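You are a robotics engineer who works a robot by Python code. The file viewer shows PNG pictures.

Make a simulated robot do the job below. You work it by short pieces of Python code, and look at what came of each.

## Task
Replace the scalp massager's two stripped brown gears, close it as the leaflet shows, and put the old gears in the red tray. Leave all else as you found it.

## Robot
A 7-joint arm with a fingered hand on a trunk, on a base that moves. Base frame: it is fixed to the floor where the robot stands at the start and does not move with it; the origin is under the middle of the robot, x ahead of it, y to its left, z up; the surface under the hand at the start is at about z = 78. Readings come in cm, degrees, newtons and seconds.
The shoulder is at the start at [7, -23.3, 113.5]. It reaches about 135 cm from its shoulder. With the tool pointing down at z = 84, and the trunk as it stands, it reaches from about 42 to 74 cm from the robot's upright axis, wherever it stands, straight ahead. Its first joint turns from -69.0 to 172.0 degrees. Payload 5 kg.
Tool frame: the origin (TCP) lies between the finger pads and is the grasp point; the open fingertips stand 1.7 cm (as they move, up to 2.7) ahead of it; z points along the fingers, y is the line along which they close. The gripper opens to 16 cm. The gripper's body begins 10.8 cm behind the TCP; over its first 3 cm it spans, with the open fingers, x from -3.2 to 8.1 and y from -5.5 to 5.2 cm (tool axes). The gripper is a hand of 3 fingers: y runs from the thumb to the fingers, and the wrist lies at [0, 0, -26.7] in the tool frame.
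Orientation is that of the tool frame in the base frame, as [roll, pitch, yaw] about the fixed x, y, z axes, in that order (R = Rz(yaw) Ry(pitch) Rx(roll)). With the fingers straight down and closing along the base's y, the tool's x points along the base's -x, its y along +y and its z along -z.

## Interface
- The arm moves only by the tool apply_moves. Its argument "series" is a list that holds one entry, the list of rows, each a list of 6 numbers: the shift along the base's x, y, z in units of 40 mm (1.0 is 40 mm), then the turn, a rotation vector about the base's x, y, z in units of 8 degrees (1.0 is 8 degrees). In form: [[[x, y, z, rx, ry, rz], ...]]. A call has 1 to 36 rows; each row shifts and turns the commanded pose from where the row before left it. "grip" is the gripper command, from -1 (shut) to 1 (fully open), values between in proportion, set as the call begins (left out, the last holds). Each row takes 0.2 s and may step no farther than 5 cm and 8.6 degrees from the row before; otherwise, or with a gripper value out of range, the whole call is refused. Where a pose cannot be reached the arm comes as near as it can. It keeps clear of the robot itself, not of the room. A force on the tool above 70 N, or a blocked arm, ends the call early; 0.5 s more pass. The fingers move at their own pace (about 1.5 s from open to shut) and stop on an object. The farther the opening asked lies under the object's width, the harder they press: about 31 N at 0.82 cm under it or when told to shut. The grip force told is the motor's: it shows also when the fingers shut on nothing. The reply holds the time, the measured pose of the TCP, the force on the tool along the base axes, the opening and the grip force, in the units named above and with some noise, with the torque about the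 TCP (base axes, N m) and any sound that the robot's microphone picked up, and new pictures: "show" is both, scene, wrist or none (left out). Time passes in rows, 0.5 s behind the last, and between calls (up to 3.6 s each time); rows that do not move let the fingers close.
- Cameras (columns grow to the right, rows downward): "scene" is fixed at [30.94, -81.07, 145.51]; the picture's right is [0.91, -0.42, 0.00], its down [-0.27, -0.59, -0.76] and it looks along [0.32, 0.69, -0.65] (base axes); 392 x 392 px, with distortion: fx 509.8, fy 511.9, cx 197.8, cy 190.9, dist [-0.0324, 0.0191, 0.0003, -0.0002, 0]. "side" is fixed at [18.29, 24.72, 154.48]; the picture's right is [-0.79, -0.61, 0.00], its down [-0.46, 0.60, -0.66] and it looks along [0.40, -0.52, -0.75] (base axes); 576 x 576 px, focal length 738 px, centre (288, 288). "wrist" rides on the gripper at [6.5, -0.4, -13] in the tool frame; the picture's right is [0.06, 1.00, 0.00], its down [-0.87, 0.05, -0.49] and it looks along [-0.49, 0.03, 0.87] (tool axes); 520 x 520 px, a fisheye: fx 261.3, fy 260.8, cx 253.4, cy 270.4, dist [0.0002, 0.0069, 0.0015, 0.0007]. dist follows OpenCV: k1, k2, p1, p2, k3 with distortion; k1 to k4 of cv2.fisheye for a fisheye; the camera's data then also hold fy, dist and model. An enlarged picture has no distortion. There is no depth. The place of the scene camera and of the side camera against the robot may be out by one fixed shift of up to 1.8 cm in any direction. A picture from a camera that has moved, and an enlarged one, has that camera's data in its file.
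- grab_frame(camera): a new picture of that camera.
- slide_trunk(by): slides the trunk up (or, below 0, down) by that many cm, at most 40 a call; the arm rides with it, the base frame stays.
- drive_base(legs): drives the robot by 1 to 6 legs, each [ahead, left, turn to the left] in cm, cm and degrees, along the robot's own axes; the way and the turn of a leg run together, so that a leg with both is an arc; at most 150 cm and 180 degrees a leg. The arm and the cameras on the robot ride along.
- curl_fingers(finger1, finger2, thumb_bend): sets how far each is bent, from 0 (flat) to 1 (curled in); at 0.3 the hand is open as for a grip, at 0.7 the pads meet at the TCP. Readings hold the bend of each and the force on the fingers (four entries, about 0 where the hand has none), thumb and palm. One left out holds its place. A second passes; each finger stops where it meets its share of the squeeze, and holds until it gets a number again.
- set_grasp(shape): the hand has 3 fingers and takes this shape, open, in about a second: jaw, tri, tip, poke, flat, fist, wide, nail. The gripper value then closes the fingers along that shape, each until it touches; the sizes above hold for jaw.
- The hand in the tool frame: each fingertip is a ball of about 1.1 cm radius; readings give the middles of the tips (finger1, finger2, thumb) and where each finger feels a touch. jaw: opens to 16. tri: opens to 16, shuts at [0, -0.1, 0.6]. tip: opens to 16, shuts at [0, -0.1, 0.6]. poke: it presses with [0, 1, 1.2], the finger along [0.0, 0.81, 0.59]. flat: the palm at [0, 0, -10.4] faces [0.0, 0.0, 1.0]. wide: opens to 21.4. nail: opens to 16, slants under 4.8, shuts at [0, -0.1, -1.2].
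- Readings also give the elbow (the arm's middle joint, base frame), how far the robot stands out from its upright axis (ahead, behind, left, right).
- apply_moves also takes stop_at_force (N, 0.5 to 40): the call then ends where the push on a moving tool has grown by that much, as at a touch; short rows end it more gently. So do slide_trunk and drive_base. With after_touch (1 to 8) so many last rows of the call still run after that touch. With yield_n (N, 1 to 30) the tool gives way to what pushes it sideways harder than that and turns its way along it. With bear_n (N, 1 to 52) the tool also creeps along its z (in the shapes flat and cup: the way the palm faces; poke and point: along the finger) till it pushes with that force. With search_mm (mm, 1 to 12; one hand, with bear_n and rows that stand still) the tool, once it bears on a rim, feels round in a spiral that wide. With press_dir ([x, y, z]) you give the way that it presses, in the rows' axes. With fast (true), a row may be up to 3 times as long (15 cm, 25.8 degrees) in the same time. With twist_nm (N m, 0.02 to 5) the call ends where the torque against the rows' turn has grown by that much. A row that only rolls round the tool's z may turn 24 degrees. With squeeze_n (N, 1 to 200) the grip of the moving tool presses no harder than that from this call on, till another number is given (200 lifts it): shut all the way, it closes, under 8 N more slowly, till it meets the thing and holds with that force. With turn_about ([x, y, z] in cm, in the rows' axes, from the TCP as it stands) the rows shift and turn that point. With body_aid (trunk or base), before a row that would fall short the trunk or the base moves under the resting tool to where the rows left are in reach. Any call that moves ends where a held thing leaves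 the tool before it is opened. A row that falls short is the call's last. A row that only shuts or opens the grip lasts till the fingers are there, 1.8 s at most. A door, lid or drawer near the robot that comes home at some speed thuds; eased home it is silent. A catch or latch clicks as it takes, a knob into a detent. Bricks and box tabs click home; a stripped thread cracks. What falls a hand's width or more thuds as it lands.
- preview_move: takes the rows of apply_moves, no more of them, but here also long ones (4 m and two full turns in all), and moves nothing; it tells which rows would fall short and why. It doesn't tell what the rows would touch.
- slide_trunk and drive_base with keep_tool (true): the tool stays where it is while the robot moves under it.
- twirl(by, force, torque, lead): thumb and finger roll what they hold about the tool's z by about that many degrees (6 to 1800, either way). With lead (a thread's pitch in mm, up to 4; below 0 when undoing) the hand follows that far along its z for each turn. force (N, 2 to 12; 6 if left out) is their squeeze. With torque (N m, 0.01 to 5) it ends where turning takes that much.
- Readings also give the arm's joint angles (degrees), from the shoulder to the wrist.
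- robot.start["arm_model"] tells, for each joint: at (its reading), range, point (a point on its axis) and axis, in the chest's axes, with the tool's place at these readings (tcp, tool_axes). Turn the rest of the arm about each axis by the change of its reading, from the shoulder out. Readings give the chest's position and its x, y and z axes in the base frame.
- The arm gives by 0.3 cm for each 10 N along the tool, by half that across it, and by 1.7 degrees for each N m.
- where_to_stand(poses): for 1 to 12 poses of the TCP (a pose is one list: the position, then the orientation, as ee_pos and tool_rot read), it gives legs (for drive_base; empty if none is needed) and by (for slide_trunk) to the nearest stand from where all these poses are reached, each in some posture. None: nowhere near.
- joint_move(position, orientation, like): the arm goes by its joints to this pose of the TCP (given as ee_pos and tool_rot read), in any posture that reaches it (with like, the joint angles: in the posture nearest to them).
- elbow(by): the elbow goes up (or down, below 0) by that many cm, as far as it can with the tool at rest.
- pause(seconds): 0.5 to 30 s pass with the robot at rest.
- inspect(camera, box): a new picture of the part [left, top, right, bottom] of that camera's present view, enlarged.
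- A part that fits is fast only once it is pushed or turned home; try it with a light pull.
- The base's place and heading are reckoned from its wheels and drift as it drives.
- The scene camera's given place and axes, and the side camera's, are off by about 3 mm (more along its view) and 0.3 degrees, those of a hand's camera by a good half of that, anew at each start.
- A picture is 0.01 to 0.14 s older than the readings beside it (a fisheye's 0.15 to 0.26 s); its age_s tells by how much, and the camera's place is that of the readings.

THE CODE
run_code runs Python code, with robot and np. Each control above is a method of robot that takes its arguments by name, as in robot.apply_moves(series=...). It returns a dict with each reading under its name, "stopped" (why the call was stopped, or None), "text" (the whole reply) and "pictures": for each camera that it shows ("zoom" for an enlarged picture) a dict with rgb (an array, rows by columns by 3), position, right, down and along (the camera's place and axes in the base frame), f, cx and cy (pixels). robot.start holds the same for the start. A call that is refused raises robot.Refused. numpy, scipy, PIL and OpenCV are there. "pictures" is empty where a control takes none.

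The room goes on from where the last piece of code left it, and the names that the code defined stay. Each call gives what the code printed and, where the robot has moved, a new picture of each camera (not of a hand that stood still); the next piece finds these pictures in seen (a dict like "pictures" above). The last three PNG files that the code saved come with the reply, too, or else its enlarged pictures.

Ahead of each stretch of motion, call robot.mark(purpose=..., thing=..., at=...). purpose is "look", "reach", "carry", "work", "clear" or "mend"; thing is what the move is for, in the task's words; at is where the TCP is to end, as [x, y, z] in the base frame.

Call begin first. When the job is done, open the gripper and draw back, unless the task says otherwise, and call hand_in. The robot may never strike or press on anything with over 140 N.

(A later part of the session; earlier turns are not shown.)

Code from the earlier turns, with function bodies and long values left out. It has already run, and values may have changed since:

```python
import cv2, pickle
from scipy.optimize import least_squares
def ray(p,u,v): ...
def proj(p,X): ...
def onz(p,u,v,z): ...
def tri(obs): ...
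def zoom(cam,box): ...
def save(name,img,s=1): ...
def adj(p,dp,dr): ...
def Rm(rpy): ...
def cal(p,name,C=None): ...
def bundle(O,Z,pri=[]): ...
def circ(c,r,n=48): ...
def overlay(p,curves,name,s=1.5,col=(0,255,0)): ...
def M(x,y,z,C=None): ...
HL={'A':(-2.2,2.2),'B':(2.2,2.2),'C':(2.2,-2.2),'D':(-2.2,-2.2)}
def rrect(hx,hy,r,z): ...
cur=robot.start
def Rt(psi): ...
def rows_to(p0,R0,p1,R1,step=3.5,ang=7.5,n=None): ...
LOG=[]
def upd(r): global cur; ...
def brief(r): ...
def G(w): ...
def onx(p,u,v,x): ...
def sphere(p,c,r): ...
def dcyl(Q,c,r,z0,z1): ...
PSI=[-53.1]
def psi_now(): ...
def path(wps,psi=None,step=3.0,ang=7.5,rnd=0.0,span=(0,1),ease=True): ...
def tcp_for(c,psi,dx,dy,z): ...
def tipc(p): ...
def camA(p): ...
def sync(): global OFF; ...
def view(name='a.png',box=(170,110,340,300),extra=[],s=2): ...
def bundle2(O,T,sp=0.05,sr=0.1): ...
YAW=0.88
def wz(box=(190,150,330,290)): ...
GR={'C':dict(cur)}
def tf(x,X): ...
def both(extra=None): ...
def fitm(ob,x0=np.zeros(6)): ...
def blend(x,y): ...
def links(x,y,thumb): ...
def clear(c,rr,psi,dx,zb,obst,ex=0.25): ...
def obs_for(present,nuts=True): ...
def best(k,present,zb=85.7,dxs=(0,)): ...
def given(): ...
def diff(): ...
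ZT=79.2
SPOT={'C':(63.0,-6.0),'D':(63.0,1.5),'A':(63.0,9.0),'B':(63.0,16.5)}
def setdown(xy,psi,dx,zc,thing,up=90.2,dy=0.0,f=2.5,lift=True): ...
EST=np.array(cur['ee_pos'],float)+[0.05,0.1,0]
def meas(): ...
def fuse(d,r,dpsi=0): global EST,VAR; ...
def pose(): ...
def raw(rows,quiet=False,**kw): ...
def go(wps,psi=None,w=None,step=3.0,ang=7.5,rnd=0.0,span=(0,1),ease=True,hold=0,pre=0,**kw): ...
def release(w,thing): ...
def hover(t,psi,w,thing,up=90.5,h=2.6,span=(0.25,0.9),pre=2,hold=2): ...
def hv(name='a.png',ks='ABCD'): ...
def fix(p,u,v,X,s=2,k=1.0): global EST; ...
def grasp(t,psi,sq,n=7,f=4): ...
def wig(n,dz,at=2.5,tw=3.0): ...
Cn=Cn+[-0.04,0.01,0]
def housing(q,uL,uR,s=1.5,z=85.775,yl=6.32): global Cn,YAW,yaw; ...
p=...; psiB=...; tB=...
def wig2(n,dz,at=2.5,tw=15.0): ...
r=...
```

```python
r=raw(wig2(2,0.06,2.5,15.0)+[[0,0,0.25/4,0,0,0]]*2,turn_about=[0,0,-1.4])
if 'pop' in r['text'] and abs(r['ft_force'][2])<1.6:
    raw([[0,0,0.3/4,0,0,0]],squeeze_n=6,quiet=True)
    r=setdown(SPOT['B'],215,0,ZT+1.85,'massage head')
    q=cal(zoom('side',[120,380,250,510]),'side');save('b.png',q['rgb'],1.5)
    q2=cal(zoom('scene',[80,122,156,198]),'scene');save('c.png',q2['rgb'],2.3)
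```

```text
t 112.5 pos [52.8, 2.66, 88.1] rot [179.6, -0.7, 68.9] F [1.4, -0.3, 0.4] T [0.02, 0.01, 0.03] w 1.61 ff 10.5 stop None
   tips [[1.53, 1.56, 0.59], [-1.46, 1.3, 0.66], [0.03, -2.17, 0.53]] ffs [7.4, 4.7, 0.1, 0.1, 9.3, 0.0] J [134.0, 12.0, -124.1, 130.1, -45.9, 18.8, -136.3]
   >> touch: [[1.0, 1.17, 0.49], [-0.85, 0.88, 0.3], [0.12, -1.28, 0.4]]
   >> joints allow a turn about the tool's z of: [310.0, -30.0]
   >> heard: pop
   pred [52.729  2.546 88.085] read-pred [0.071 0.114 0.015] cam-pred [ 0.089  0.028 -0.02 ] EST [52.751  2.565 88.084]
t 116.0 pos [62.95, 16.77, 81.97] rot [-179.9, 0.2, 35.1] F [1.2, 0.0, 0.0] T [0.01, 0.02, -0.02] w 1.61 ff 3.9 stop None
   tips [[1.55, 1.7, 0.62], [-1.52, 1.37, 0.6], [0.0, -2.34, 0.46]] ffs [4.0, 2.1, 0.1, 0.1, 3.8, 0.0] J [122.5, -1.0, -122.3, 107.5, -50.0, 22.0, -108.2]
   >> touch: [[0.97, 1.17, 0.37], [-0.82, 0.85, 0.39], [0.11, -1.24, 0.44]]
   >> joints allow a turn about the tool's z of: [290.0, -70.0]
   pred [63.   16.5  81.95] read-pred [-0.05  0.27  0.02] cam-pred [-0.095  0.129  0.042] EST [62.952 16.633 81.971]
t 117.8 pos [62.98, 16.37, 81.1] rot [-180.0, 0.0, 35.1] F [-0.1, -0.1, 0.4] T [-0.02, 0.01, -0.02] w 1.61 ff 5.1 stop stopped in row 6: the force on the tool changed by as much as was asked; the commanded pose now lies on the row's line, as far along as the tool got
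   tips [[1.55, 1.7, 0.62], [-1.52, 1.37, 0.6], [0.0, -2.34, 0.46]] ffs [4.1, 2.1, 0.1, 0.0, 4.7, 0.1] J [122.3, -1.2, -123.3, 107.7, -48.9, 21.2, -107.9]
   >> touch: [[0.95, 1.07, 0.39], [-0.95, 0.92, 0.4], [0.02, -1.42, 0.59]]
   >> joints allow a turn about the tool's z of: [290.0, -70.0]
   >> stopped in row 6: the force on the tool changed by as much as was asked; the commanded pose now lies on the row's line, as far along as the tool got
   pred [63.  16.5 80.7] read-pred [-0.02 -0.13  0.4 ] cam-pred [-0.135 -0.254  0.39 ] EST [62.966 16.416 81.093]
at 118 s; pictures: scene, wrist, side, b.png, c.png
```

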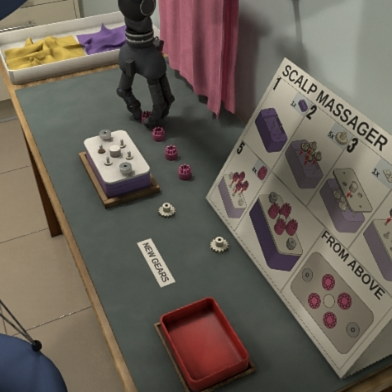

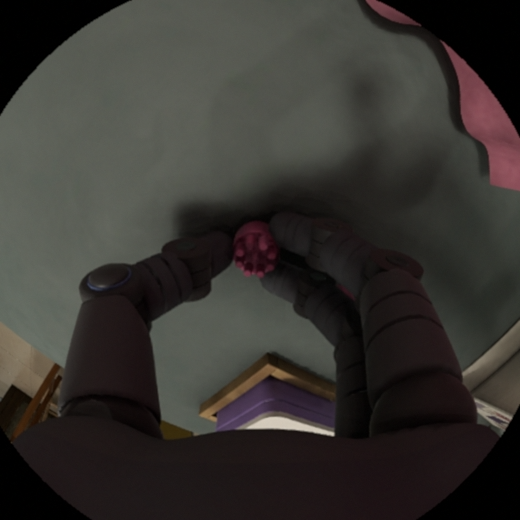

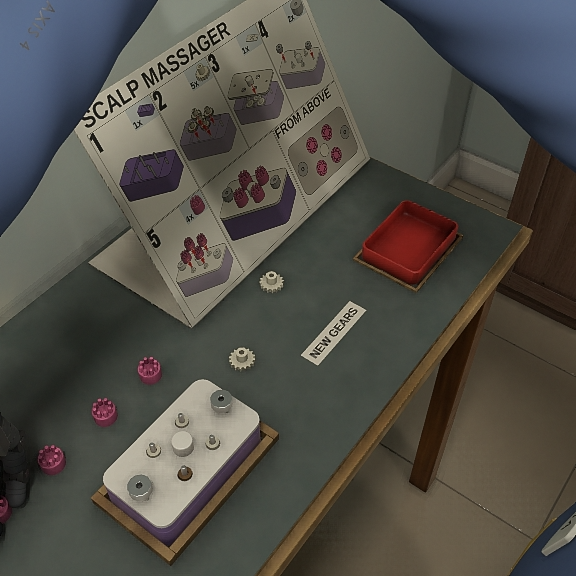

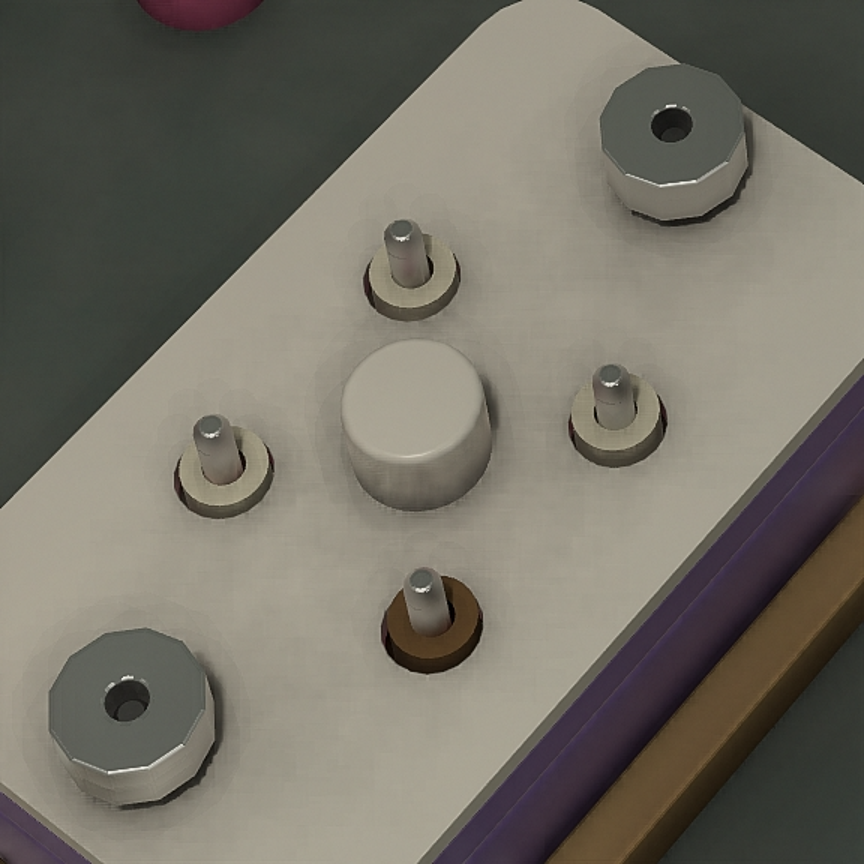

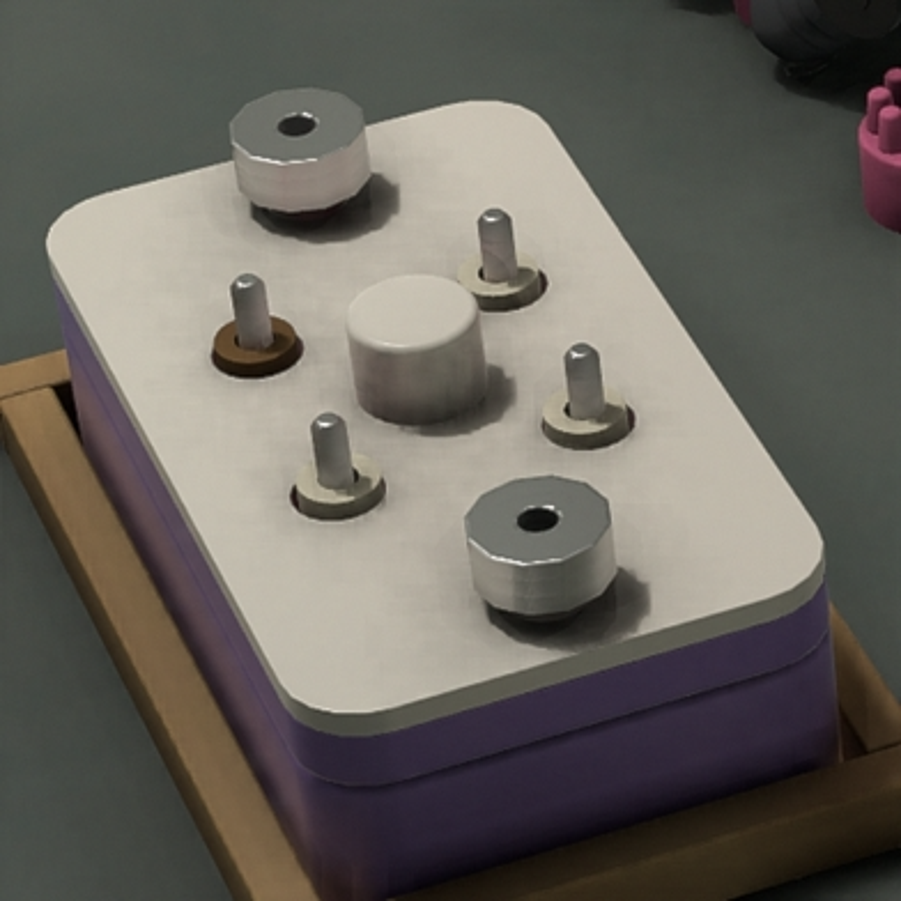

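```python
housing(q,(127,700),(671.5,123.5))
PIN={}
for k,a,b in[('A',(422,579),(247,280)),('B',(210,426),(494,215)),('C',(402,230),(580,349)),('D',(610,375),(327,419))]:
    X,e=tri([(q,a[0]/1.5,a[1]/1.5),(q2,b[0]/2.3,b[1]/2.3)]); print(k,X,e,M(*HL[k],0)[:2])
ob=[((0,0),1.1,84.2,85.85)]+[(c,0.28,84.2,85.87) for c in HL.values()]
for ex in(0,0.3,0.6): print(ex,[(ps,round(float(clear((0,6.33),1.15,ps,0,85.58,ob,ex=ex).min()),2)) for ps in range(-60,300,20)])
a=zoom('side',[118,142,186,210]);save('a.png',a['rgb'],1.6)
a=zoom('side',[270,0,340,100]);save('b.png',a['rgb'],1.6)
a=zoom('side',[178,60,250,165]);save('c.png',a['rgb'],1.6)
```

```text
[50.695  0.53  85.775] 0.933468877758277 12.668911344618076
A [48.428  2.698 85.771] [0.015, 0.015] [48.459  2.694]
B [52.853  2.788 85.757] [0.019, 0.019] [52.859  2.766]
C [52.89  -1.624 85.8  ] [0.011, 0.011] [52.931 -1.634]
D [48.482 -1.692 85.782] [0.018, 0.018] [48.531 -1.706]
0 [(-60, 1.48), (-40, 0.82), (-20, 0.75), (0, 1.32), (20, 0.75), (40, 0.82), (60, 1.48), (80, 1.6), (100, 0.89), (120, 0.33), (140, 0.51), (160, 0.65), (180, 0.3), (200, 0.65), (220, 0.51), (240, 0.33), (260, 0.89), (280, 1.6)]
0.3 [(-60, 1.36), (-40, 0.6), (-20, 0.51), (0, 1.16), (20, 0.51), (40, 0.6), (60, 1.36), (80, 1.6), (100, 0.84), (120, 0.17), (140, 0.33), (160, 0.47), (180, 0.11), (200, 0.47), (220, 0.33), (240, 0.17), (260, 0.84), (280, 1.6)]
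0.6 [(-60, 1.26), (-40, 0.38), (-20, 0.28), (0, 0.9), (20, 0.28), (40, 0.38), (60, 1.26), (80, 1.6), (100, 0.82), (120, 0.02), (140, 0.14), (160, 0.3), (180, -0.05), (200, 0.3), (220, 0.14), (240, 0.02), (260, 0.82), (280, 1.6)]
at 118 s; pictures: a.png, b.png, c.png
```

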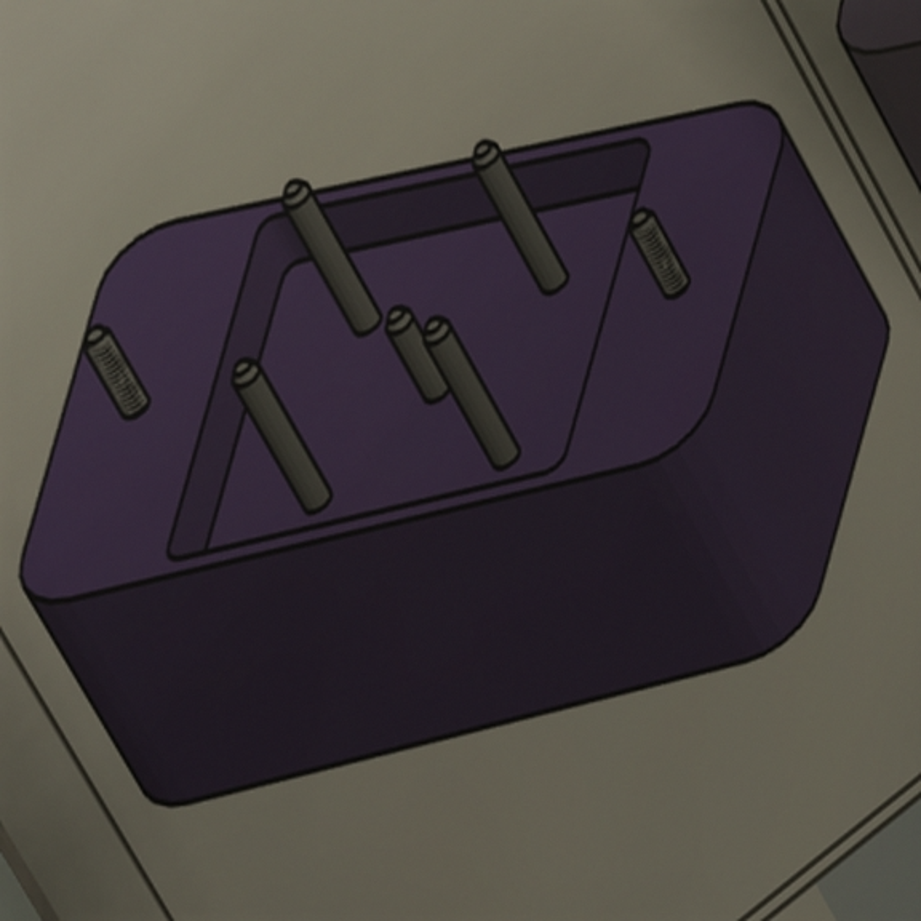

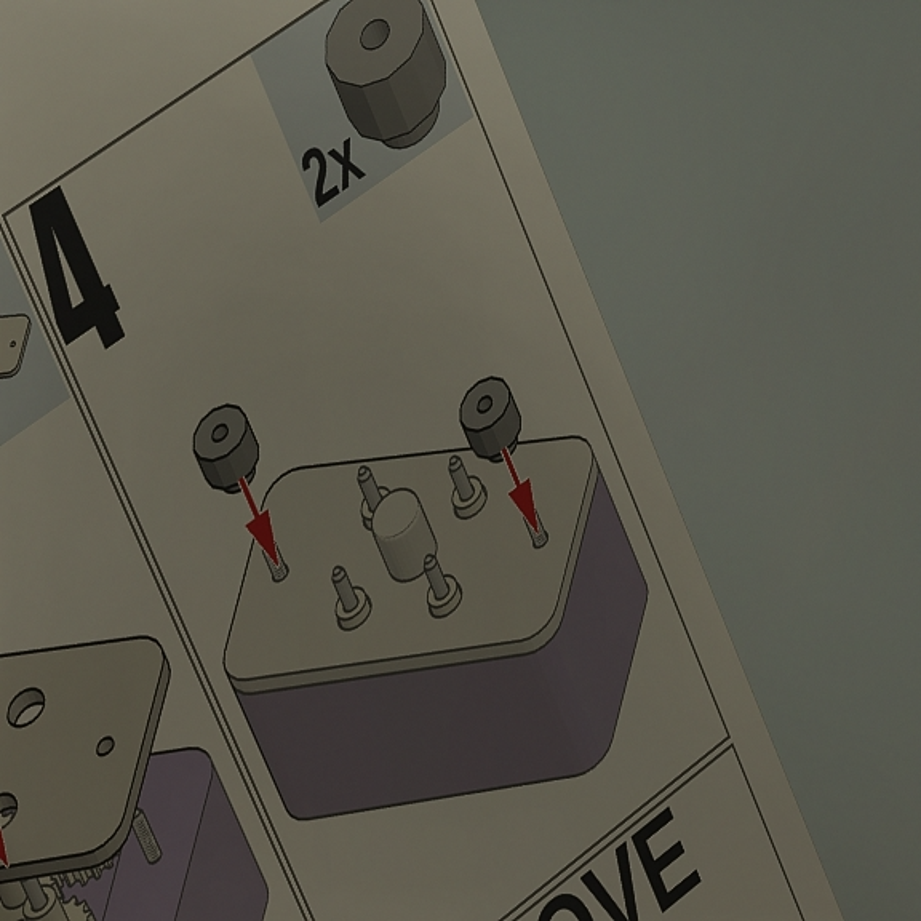

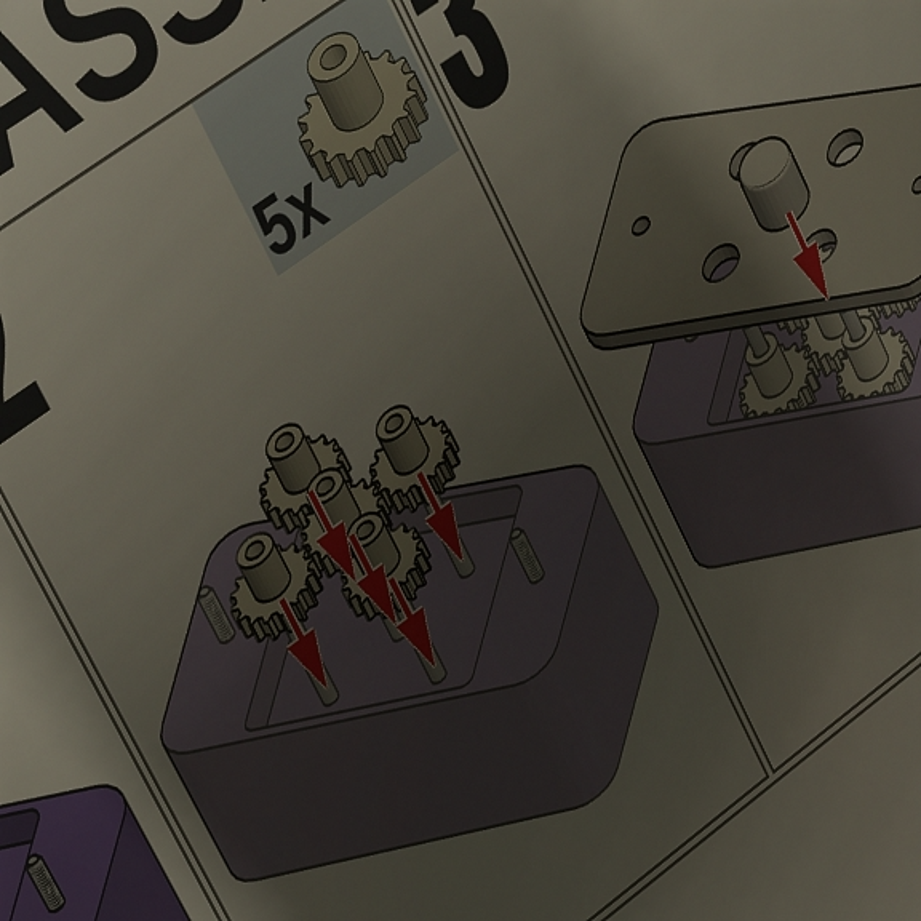

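```python
Cn=Cn+[-0.02,0.005,0]
NY=6.335
psiN=85; tN=M(0,NY,86.22)
r=hover(tN,psiN,2.9,'thumb nut',up=88.8,h=2.0,span=(0.15,0.95))
p=view(box=(180,170,330,320),extra=[circ(M(0,NY,85.775),1.15),M(0,NY,85.775)[None]]+[M(*HL[k],85.8)[None] for k in 'ABCD'])
```

```text
t 123.5 pos [50.58, 6.8, 88.35] rot [179.8, 0.2, -95.3] F [-0.9, 1.2, -0.5] T [0.02, -0.02, 0.03] w 2.87 ff 0.0 stop None
   tips [[1.51, 2.53, 0.57], [-1.49, 2.54, 0.55], [0.03, -2.71, 0.55]] ffs [0.0, 0.0, 0.0, 0.0, 0.0, 0.1] J [120.0, 13.5, -106.1, 128.5, -65.0, 17.5, 30.0]
   >> mean force: [-0.6, -0.23, -0.26]
   >> joints allow a turn about the tool's z of: [140.0, -200.0]
   pred [50.572  6.869 88.22 ] read-pred [ 0.008 -0.069  0.13 ] cam-pred [-0.138 -0.161  0.045] EST [50.519  6.776 88.292]
at 124 s; pictures: scene, wrist, side, a.png
```

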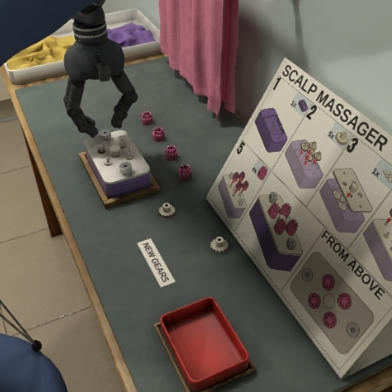

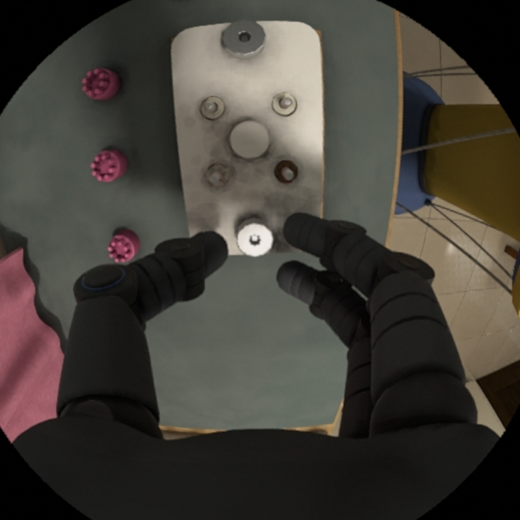

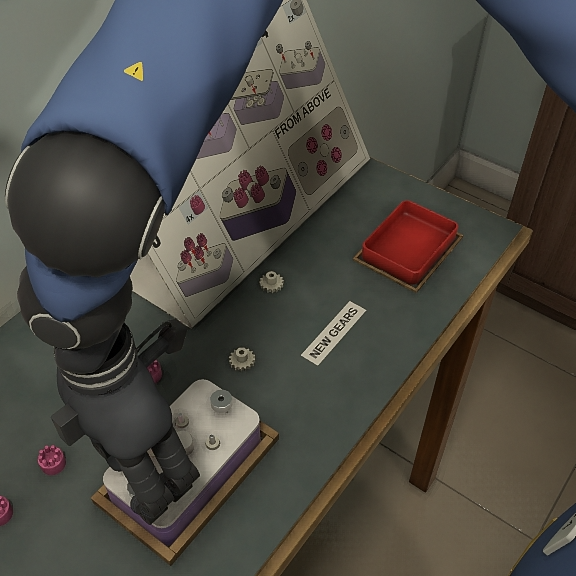

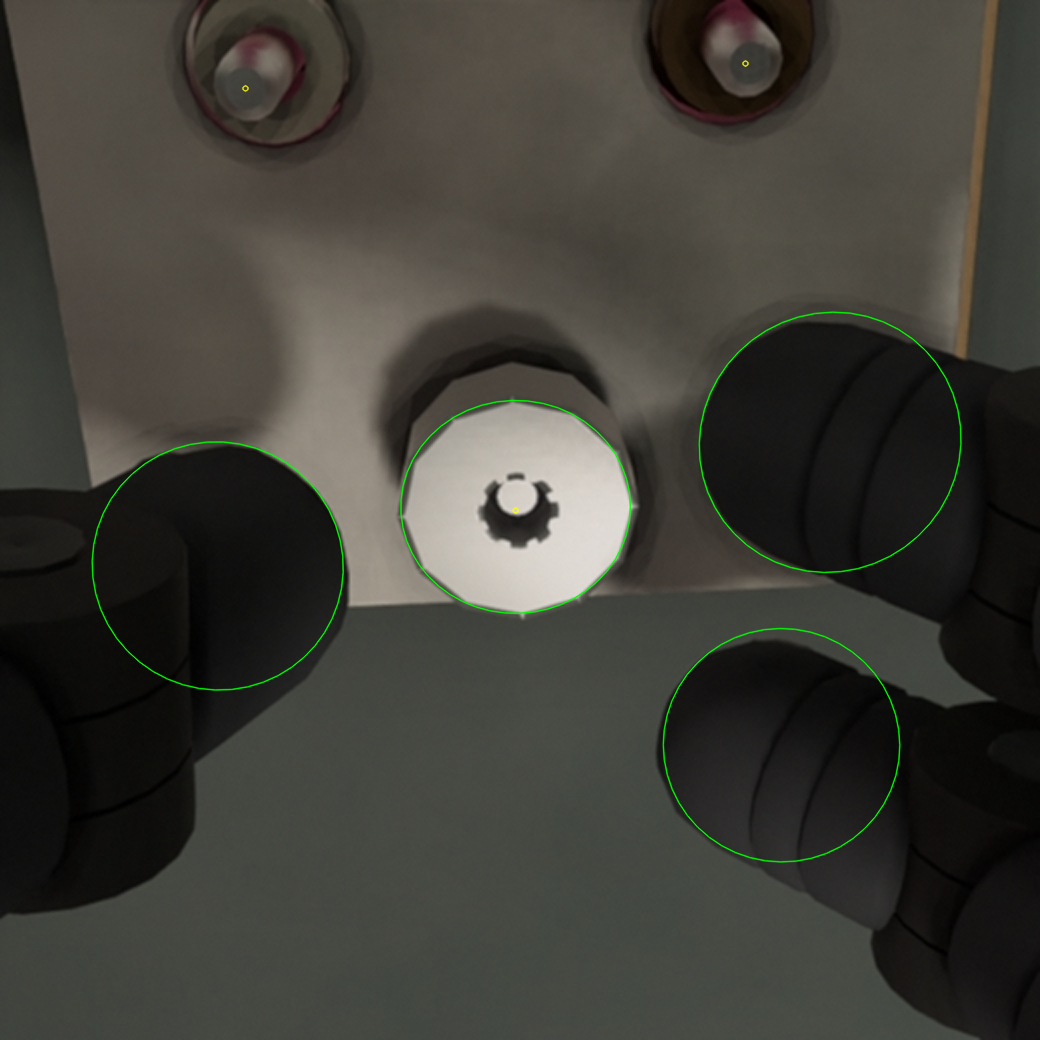

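```python
fix(p,518,510,M(0,NY,85.775))
r=go([tN+[0,0,1.3],tN],psiN,step=0.8,rnd=0.4,span=(0,0.3),stop_at_force=3)
REF=(zoom('scene',[80,122,156,198]),zoom('side',[120,380,250,510]))
if not r['stopped']:
    robot.mark(purpose='work',thing='thumb nut',at=list(tN+[0,0,0.1]))
    r=upd(robot.twirl(by=-360,force=10,lead=-1.0)); brief(r)
    diff(); p=view('c.png',box=(200,190,320,310))
```

```text
fix [0.024 0.005 0.   ]
t 125.2 pos [50.73, 6.86, 86.24] rot [179.8, 0.2, -94.8] F [0.2, 0.6, 1.1] T [0.02, -0.06, -0.04] w 2.87 ff 0.0 stop stopped in row 3: the force on the tool changed by as much as was asked; the commanded pose now lies on the row's line, as far along as the tool got
   tips [[1.51, 2.53, 0.57], [-1.49, 2.54, 0.55], [0.03, -2.71, 0.55]] ffs [0.0, 0.0, 0.0, 0.0, 0.5, 0.0] J [118.3, 12.9, -107.1, 128.4, -64.8, 15.3, 29.5]
   >> touch: [-, -, [0.35, -3.01, 1.89]]
   >> joints allow a turn about the tool's z of: [140.0, -200.0]
   >> stopped in row 3: the force on the tool changed by as much as was asked; the commanded pose now lies on the row's line, as far along as the tool got
   pred [50.572  6.869 86.22 ] read-pred [ 0.158 -0.009  0.02 ] cam-pred [-0.015 -0.071 -0.095] EST [50.589  6.859 86.183]
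at 125 s; pictures: scene, wrist, side, 236_zoom.png, 237_zoom.png
```

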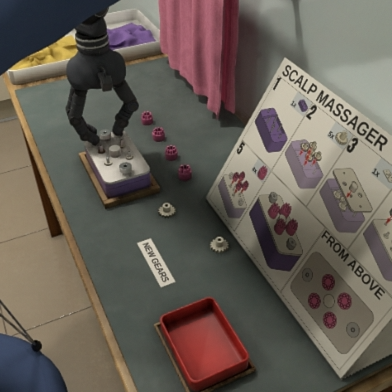

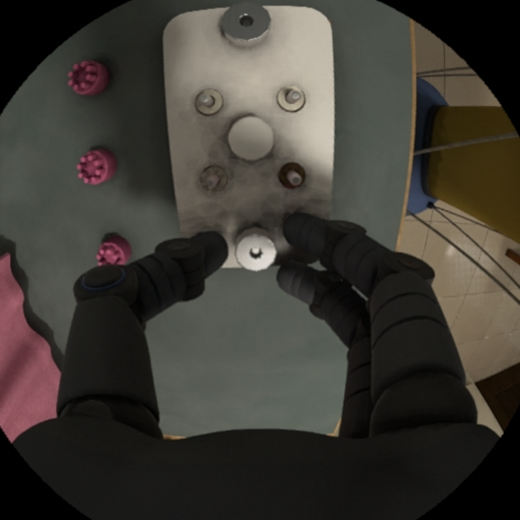

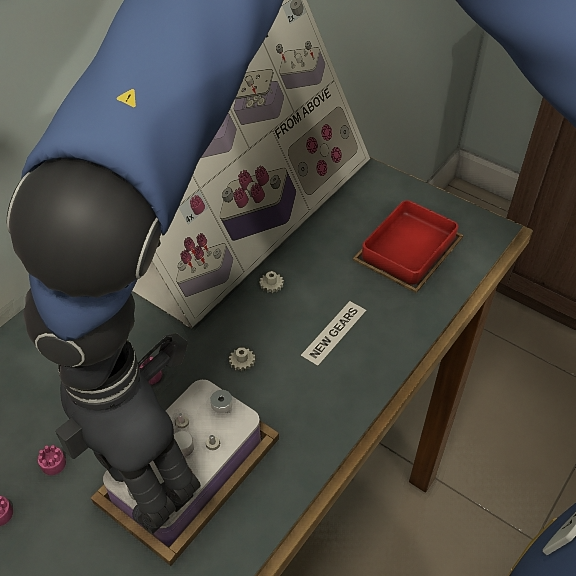

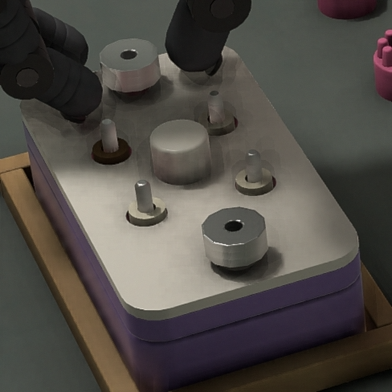

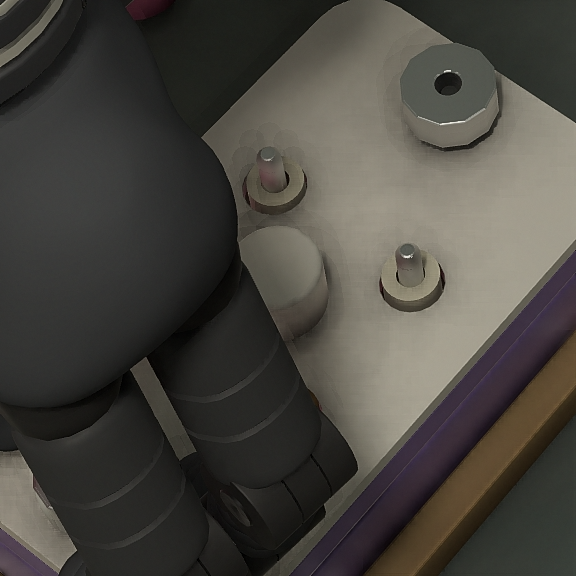

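```python
robot.mark(purpose='work',thing='thumb nut',at=list(tN+[0,0,0.1]))
r=upd(robot.twirl(by=-360,force=10,lead=-1.0)); brief(r)
EST=np.array(meas()).mean(0)
diff(); p=view('c.png',box=(200,190,320,310))
```

```text
t 158.2 pos [50.5, 6.74, 86.28] rot [-179.8, 0.5, 85.0] F [-0.4, -0.3, -0.6] T [-0.02, -0.01, -0.02] w 1.88 ff 0.0 stop None
   tips [[1.49, 2.04, 0.78], [-1.51, 1.98, 0.63], [-0.01, -2.17, 0.44]] ffs [0.0, 0.1, 0.0, 0.1, 0.3, 0.0] J [115.9, 13.3, -104.5, 128.2, -68.4, 15.1, -150.5]
   >> mean force: [0.17, 0.46, -0.01]
   >> fingers rolled: -360.0
   >> strokes: 5
at 158 s; pictures: scene, wrist, side, a.png, b.png, c.png
```

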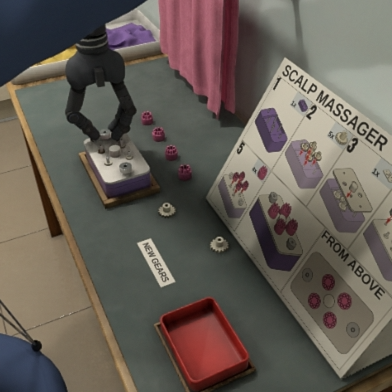

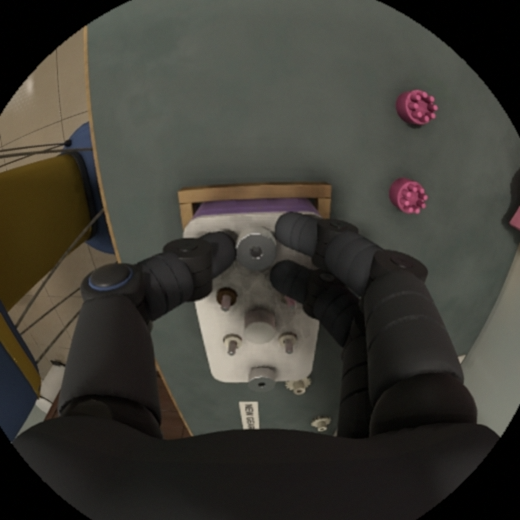

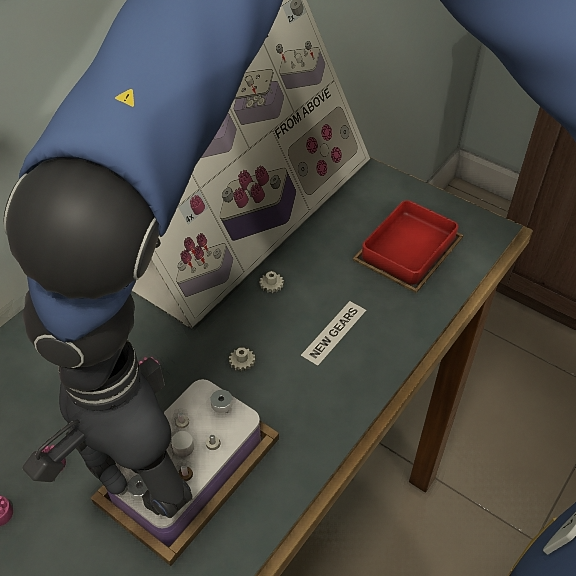

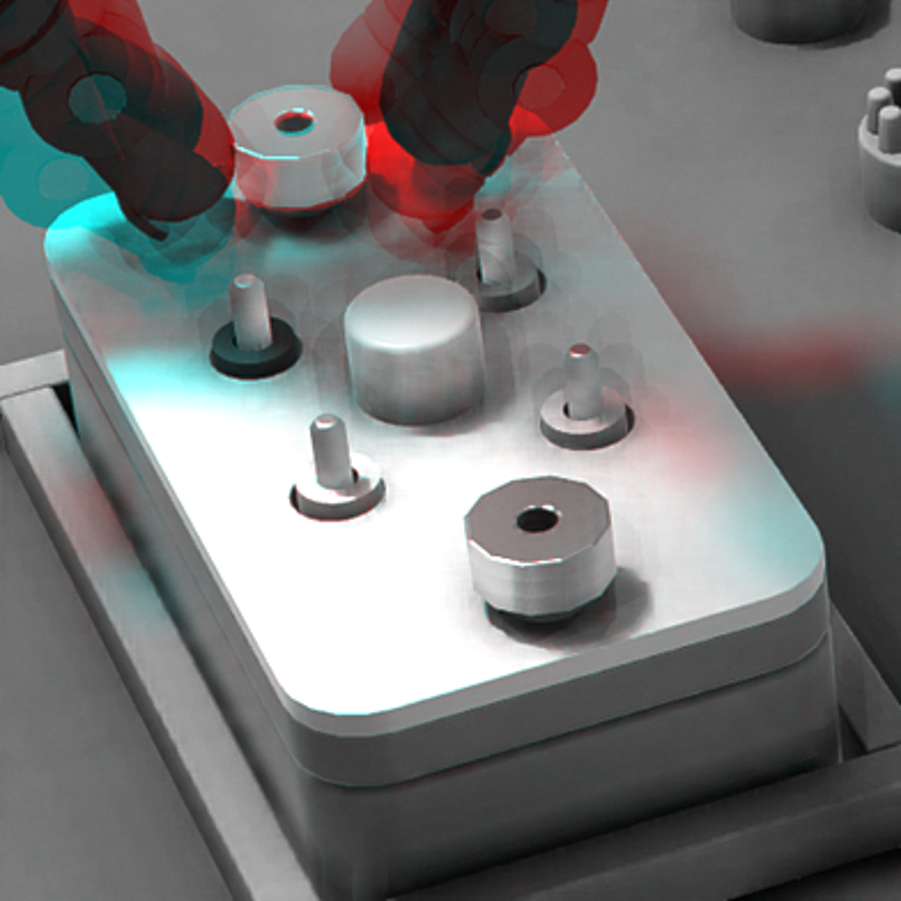

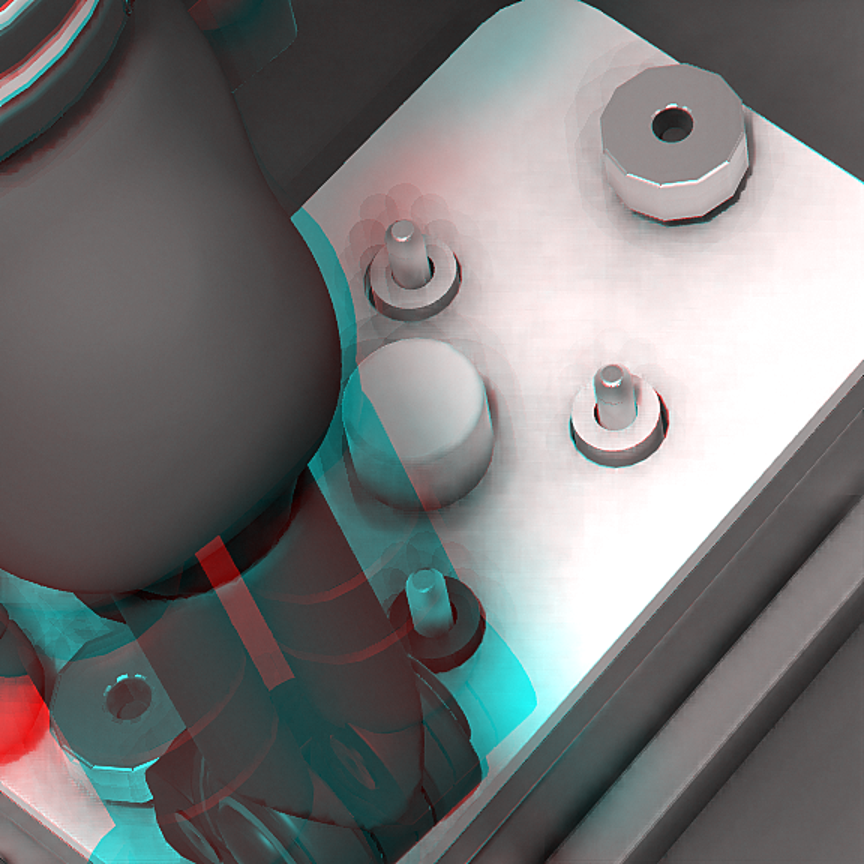

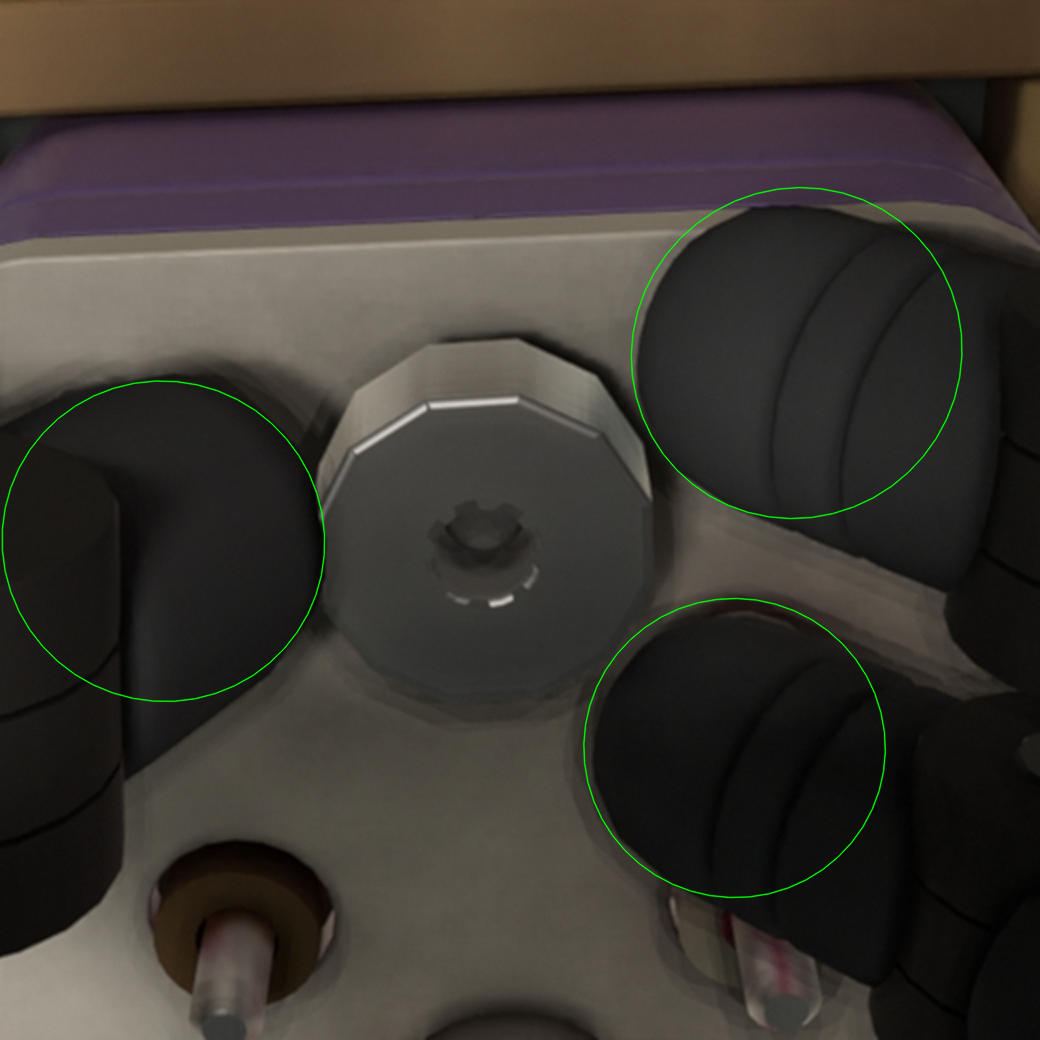

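```python
PSI[0]=265
def roll(deg,step=23.0):
    n=int(np.ceil(abs(deg)/step)); return [[0,0,0,0,0,deg/n/8]]*n
def nut_zoom(y,zguess):
    p0=cal(robot.start['pictures']['scene'],'scene'); u,v=proj(p0,M(0,y,zguess))[0]
    return cal(zoom('scene',[u-14,v-12,u+14,v+16]),'scene')
def stroke(deg,dz,sq=7,lift=0.0,w=2.55,**kw):
    rows=[[0]*6]+([[0,0,lift/4,0,0,0]] if lift else [])+roll(-deg)+[[0,0,(dz-lift)/4,0,0,0]]
    r=raw(rows,grip=G(w),quiet=True); PSI[0]-=deg
    if r['stopped']: brief(r); return r
    print('  back',r['t'],r['ee_pos'],r['tool_rot'],r['finger forces'],r['joint angles'][-1])
    r=raw([[0]*6]*3+roll(deg),grip=-1,squeeze_n=sq,**kw); PSI[0]+=deg
    return r
robot.mark(purpose='work',thing='thumb nut',at=list(tN+[0,0,1.2]))
a=nut_zoom(NY,86)
r=stroke(300,0.03,lift=0.25)
b=nut_zoom(NY,86); save('a.png',np.hstack([a['rgb'],b['rgb'],blend(a['rgb'],b['rgb'])]),1.2); print(a['f'])
```

```text
  back 162.4 [50.46, 6.76, 86.33] [-179.9, 0.4, 144.9] [0.0, 0.0, 0.0, 0.0, 0.0, 0.1] 149.3
t 166.8 pos [50.6, 6.87, 86.33] rot [-179.8, 0.5, 85.3] F [-1.5, 1.2, 2.9] T [0.01, -0.01, -0.01] w 1.18 ff 6.6 stop None
   tips [[1.52, 1.39, 0.58], [-1.49, 1.67, 0.6], [-0.05, -2.0, 0.43]] ffs [4.1, 2.5, 0.1, 0.0, 6.9, 0.1] J [121.4, 11.6, -110.3, 128.5, -61.0, 16.3, -150.0]
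   >> touch: [[0.92, 0.82, 0.68], [-0.78, 1.08, 0.63], [-0.22, -1.02, 0.49]]
   >> joints allow a turn about the tool's z of: [320.0, -20.0]
   pred [50.486  6.777 86.344] read-pred [ 0.114  0.093 -0.014] cam-pred [ 0.032 -0.005  0.041] EST [50.55   6.815 86.356]
7111.9
at 167 s; pictures: scene, wrist, side, a.png
```

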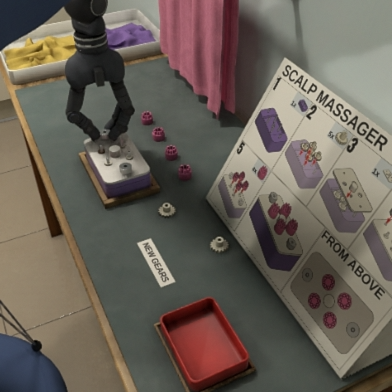

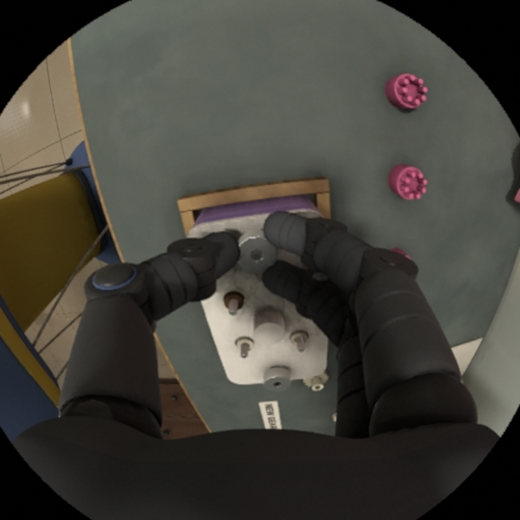

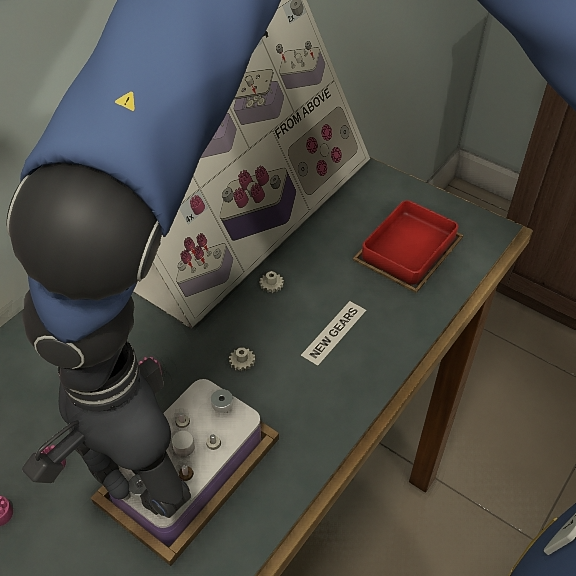

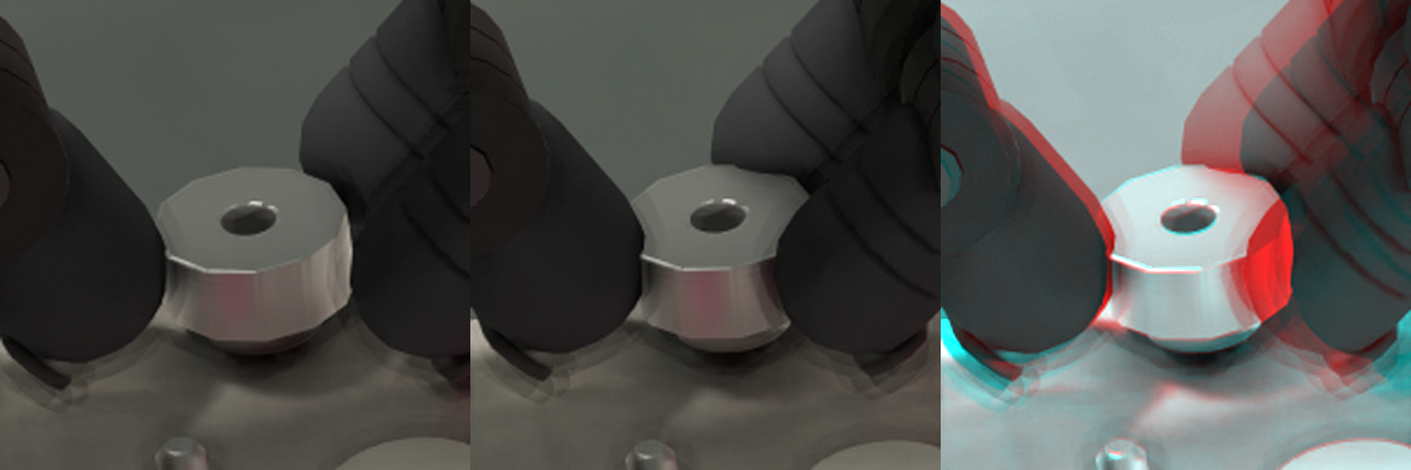

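```python
import io,contextlib
def hole(p,X,rad=0.55):
    u,v=proj(p,X)[0]; g=cv2.GaussianBlur(cv2.cvtColor(p['rgb'].astype(np.uint8),cv2.COLOR_RGB2GRAY).astype(float),(0,0),1)
    R=rad*p['f']/np.linalg.norm(X-p['position']); yy,xx=np.mgrid[:g.shape[0],:g.shape[1]]; m=((xx+.5-u)**2+((yy+.5-v)/0.7)**2<R*R)
    lo,hi=np.percentile(g[m],[3,70]); w=(g<(lo+hi)/2)&m
    return xx[w].mean()+.5,yy[w].mean()+.5
def nut_z(y,zg):
    p=nut_zoom(y,zg); z=zg
    for _ in range(2):
        u,v=hole(p,M(0,y,z)); s=least_squares(lambda z:proj(p,M(0,y,z[0]))[0]-(u,v),[z]); z=s.x[0]
    return z,p
def nut_loop(y,n,deg,dz,zg,thr=0.9,**kw):
    ims=[]
    for i in range(n):
        with contextlib.redirect_stdout(io.StringIO()):
            r=stroke(deg,dz,lift=max(0,min(0.25,86.6-EST[2])),**kw)
        zg,p=nut_z(y,zg+dz); ims.append(p['rgb'])
        heard=[l for l in r['text'].split('\n') if 'heard' in l]+[l for l in LOG[-2]['text'].split('\n') if 'heard' in l]
        print(r['t'],'z',round(EST[2],2),'nut',round(zg,3),'F',r['ft_force'],'T',r['ft_torque'],'tips',[t[:2] for t in r['fingertips']],heard,r['stopped'])
        if r['stopped'] or heard or (thr is not None and r['ft_force'][2]<thr): break
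    save('a.png',np.hstack([ims[0],ims[-1],blend(ims[0],ims[-1])]),1.2); return r,zg
print(nut_z(NY,85.9)[0],nut_z(-NY,85.8)[0])
r,zn=nut_loop(NY,3,300,0.065,85.92)
```

```text
85.83960146450138 85.70960008849077
176.1 z 86.29 nut 85.949 F [-0.8, 1.4, -0.1] T [0.0, 0.0, -0.03] tips [[1.51, 1.32], [-1.53, 1.44], [-0.08, -2.02]] [] None
at 176 s; pictures: scene, wrist, side, a.png
```

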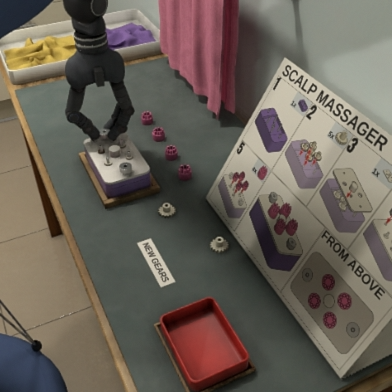

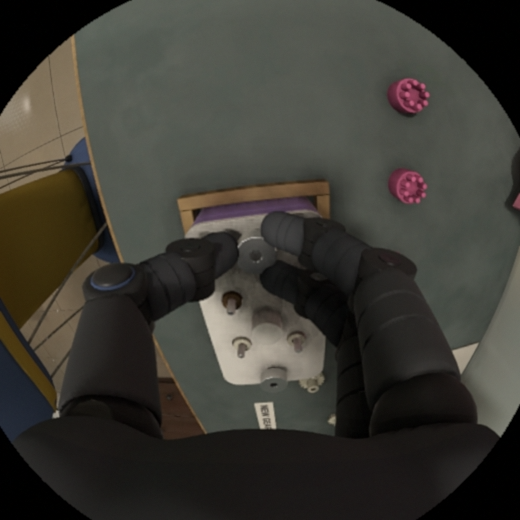

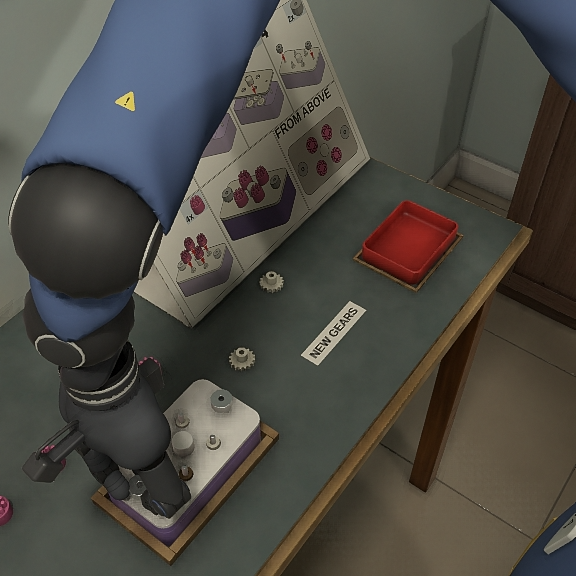

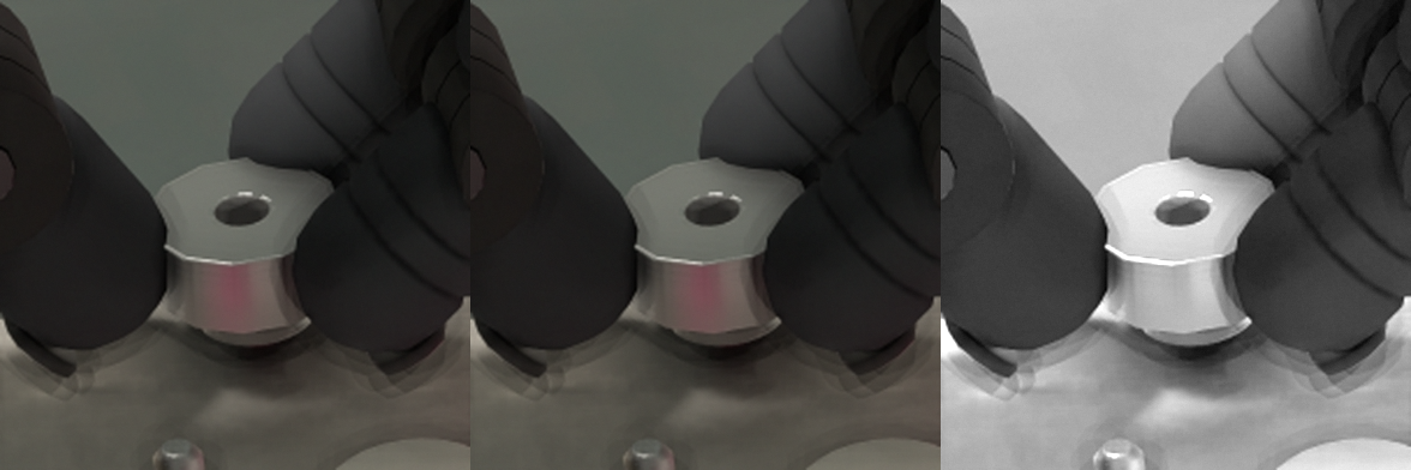

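```python
a=zoom('scene',[80,122,156,198])
r=raw([[0,0,0.1/4,0,0,0]]*3+[[0]*6]*2,stop_at_force=2.5)
b=zoom('scene',[80,122,156,198]); save('a.png',blend(a['rgb'],b['rgb']),2.3); print(nut_z(NY,86.1)[0])
```

```text
t 177.3 pos [50.57, 6.88, 86.61] rot [-179.7, 0.3, 85.0] F [0.2, -0.2, -1.9] T [-0.02, -0.05, -0.04] w 1.28 ff 6.6 stop None
   tips [[1.51, 1.32, 0.58], [-1.48, 1.52, 0.55], [-0.03, -1.99, 0.43]] ffs [3.5, 2.9, 0.0, 0.0, 5.2, 0.0] J [123.1, 11.2, -112.0, 128.7, -58.7, 16.6, -149.3]
   >> mean force: [-0.48, 0.13, -2.43]
   >> touch: [[0.88, 0.66, 0.55], [-0.92, 0.81, 0.65], [0.11, -1.03, 0.38]]
   >> joints allow a turn about the tool's z of: [320.0, -20.0]
   pred [50.514  6.796 86.593] read-pred [0.056 0.084 0.017] cam-pred [ 0.041 -0.036 -0.221] EST [50.538  6.807 86.543]
86.08195805067781
at 177 s; pictures: scene, wrist, side, a.png
```

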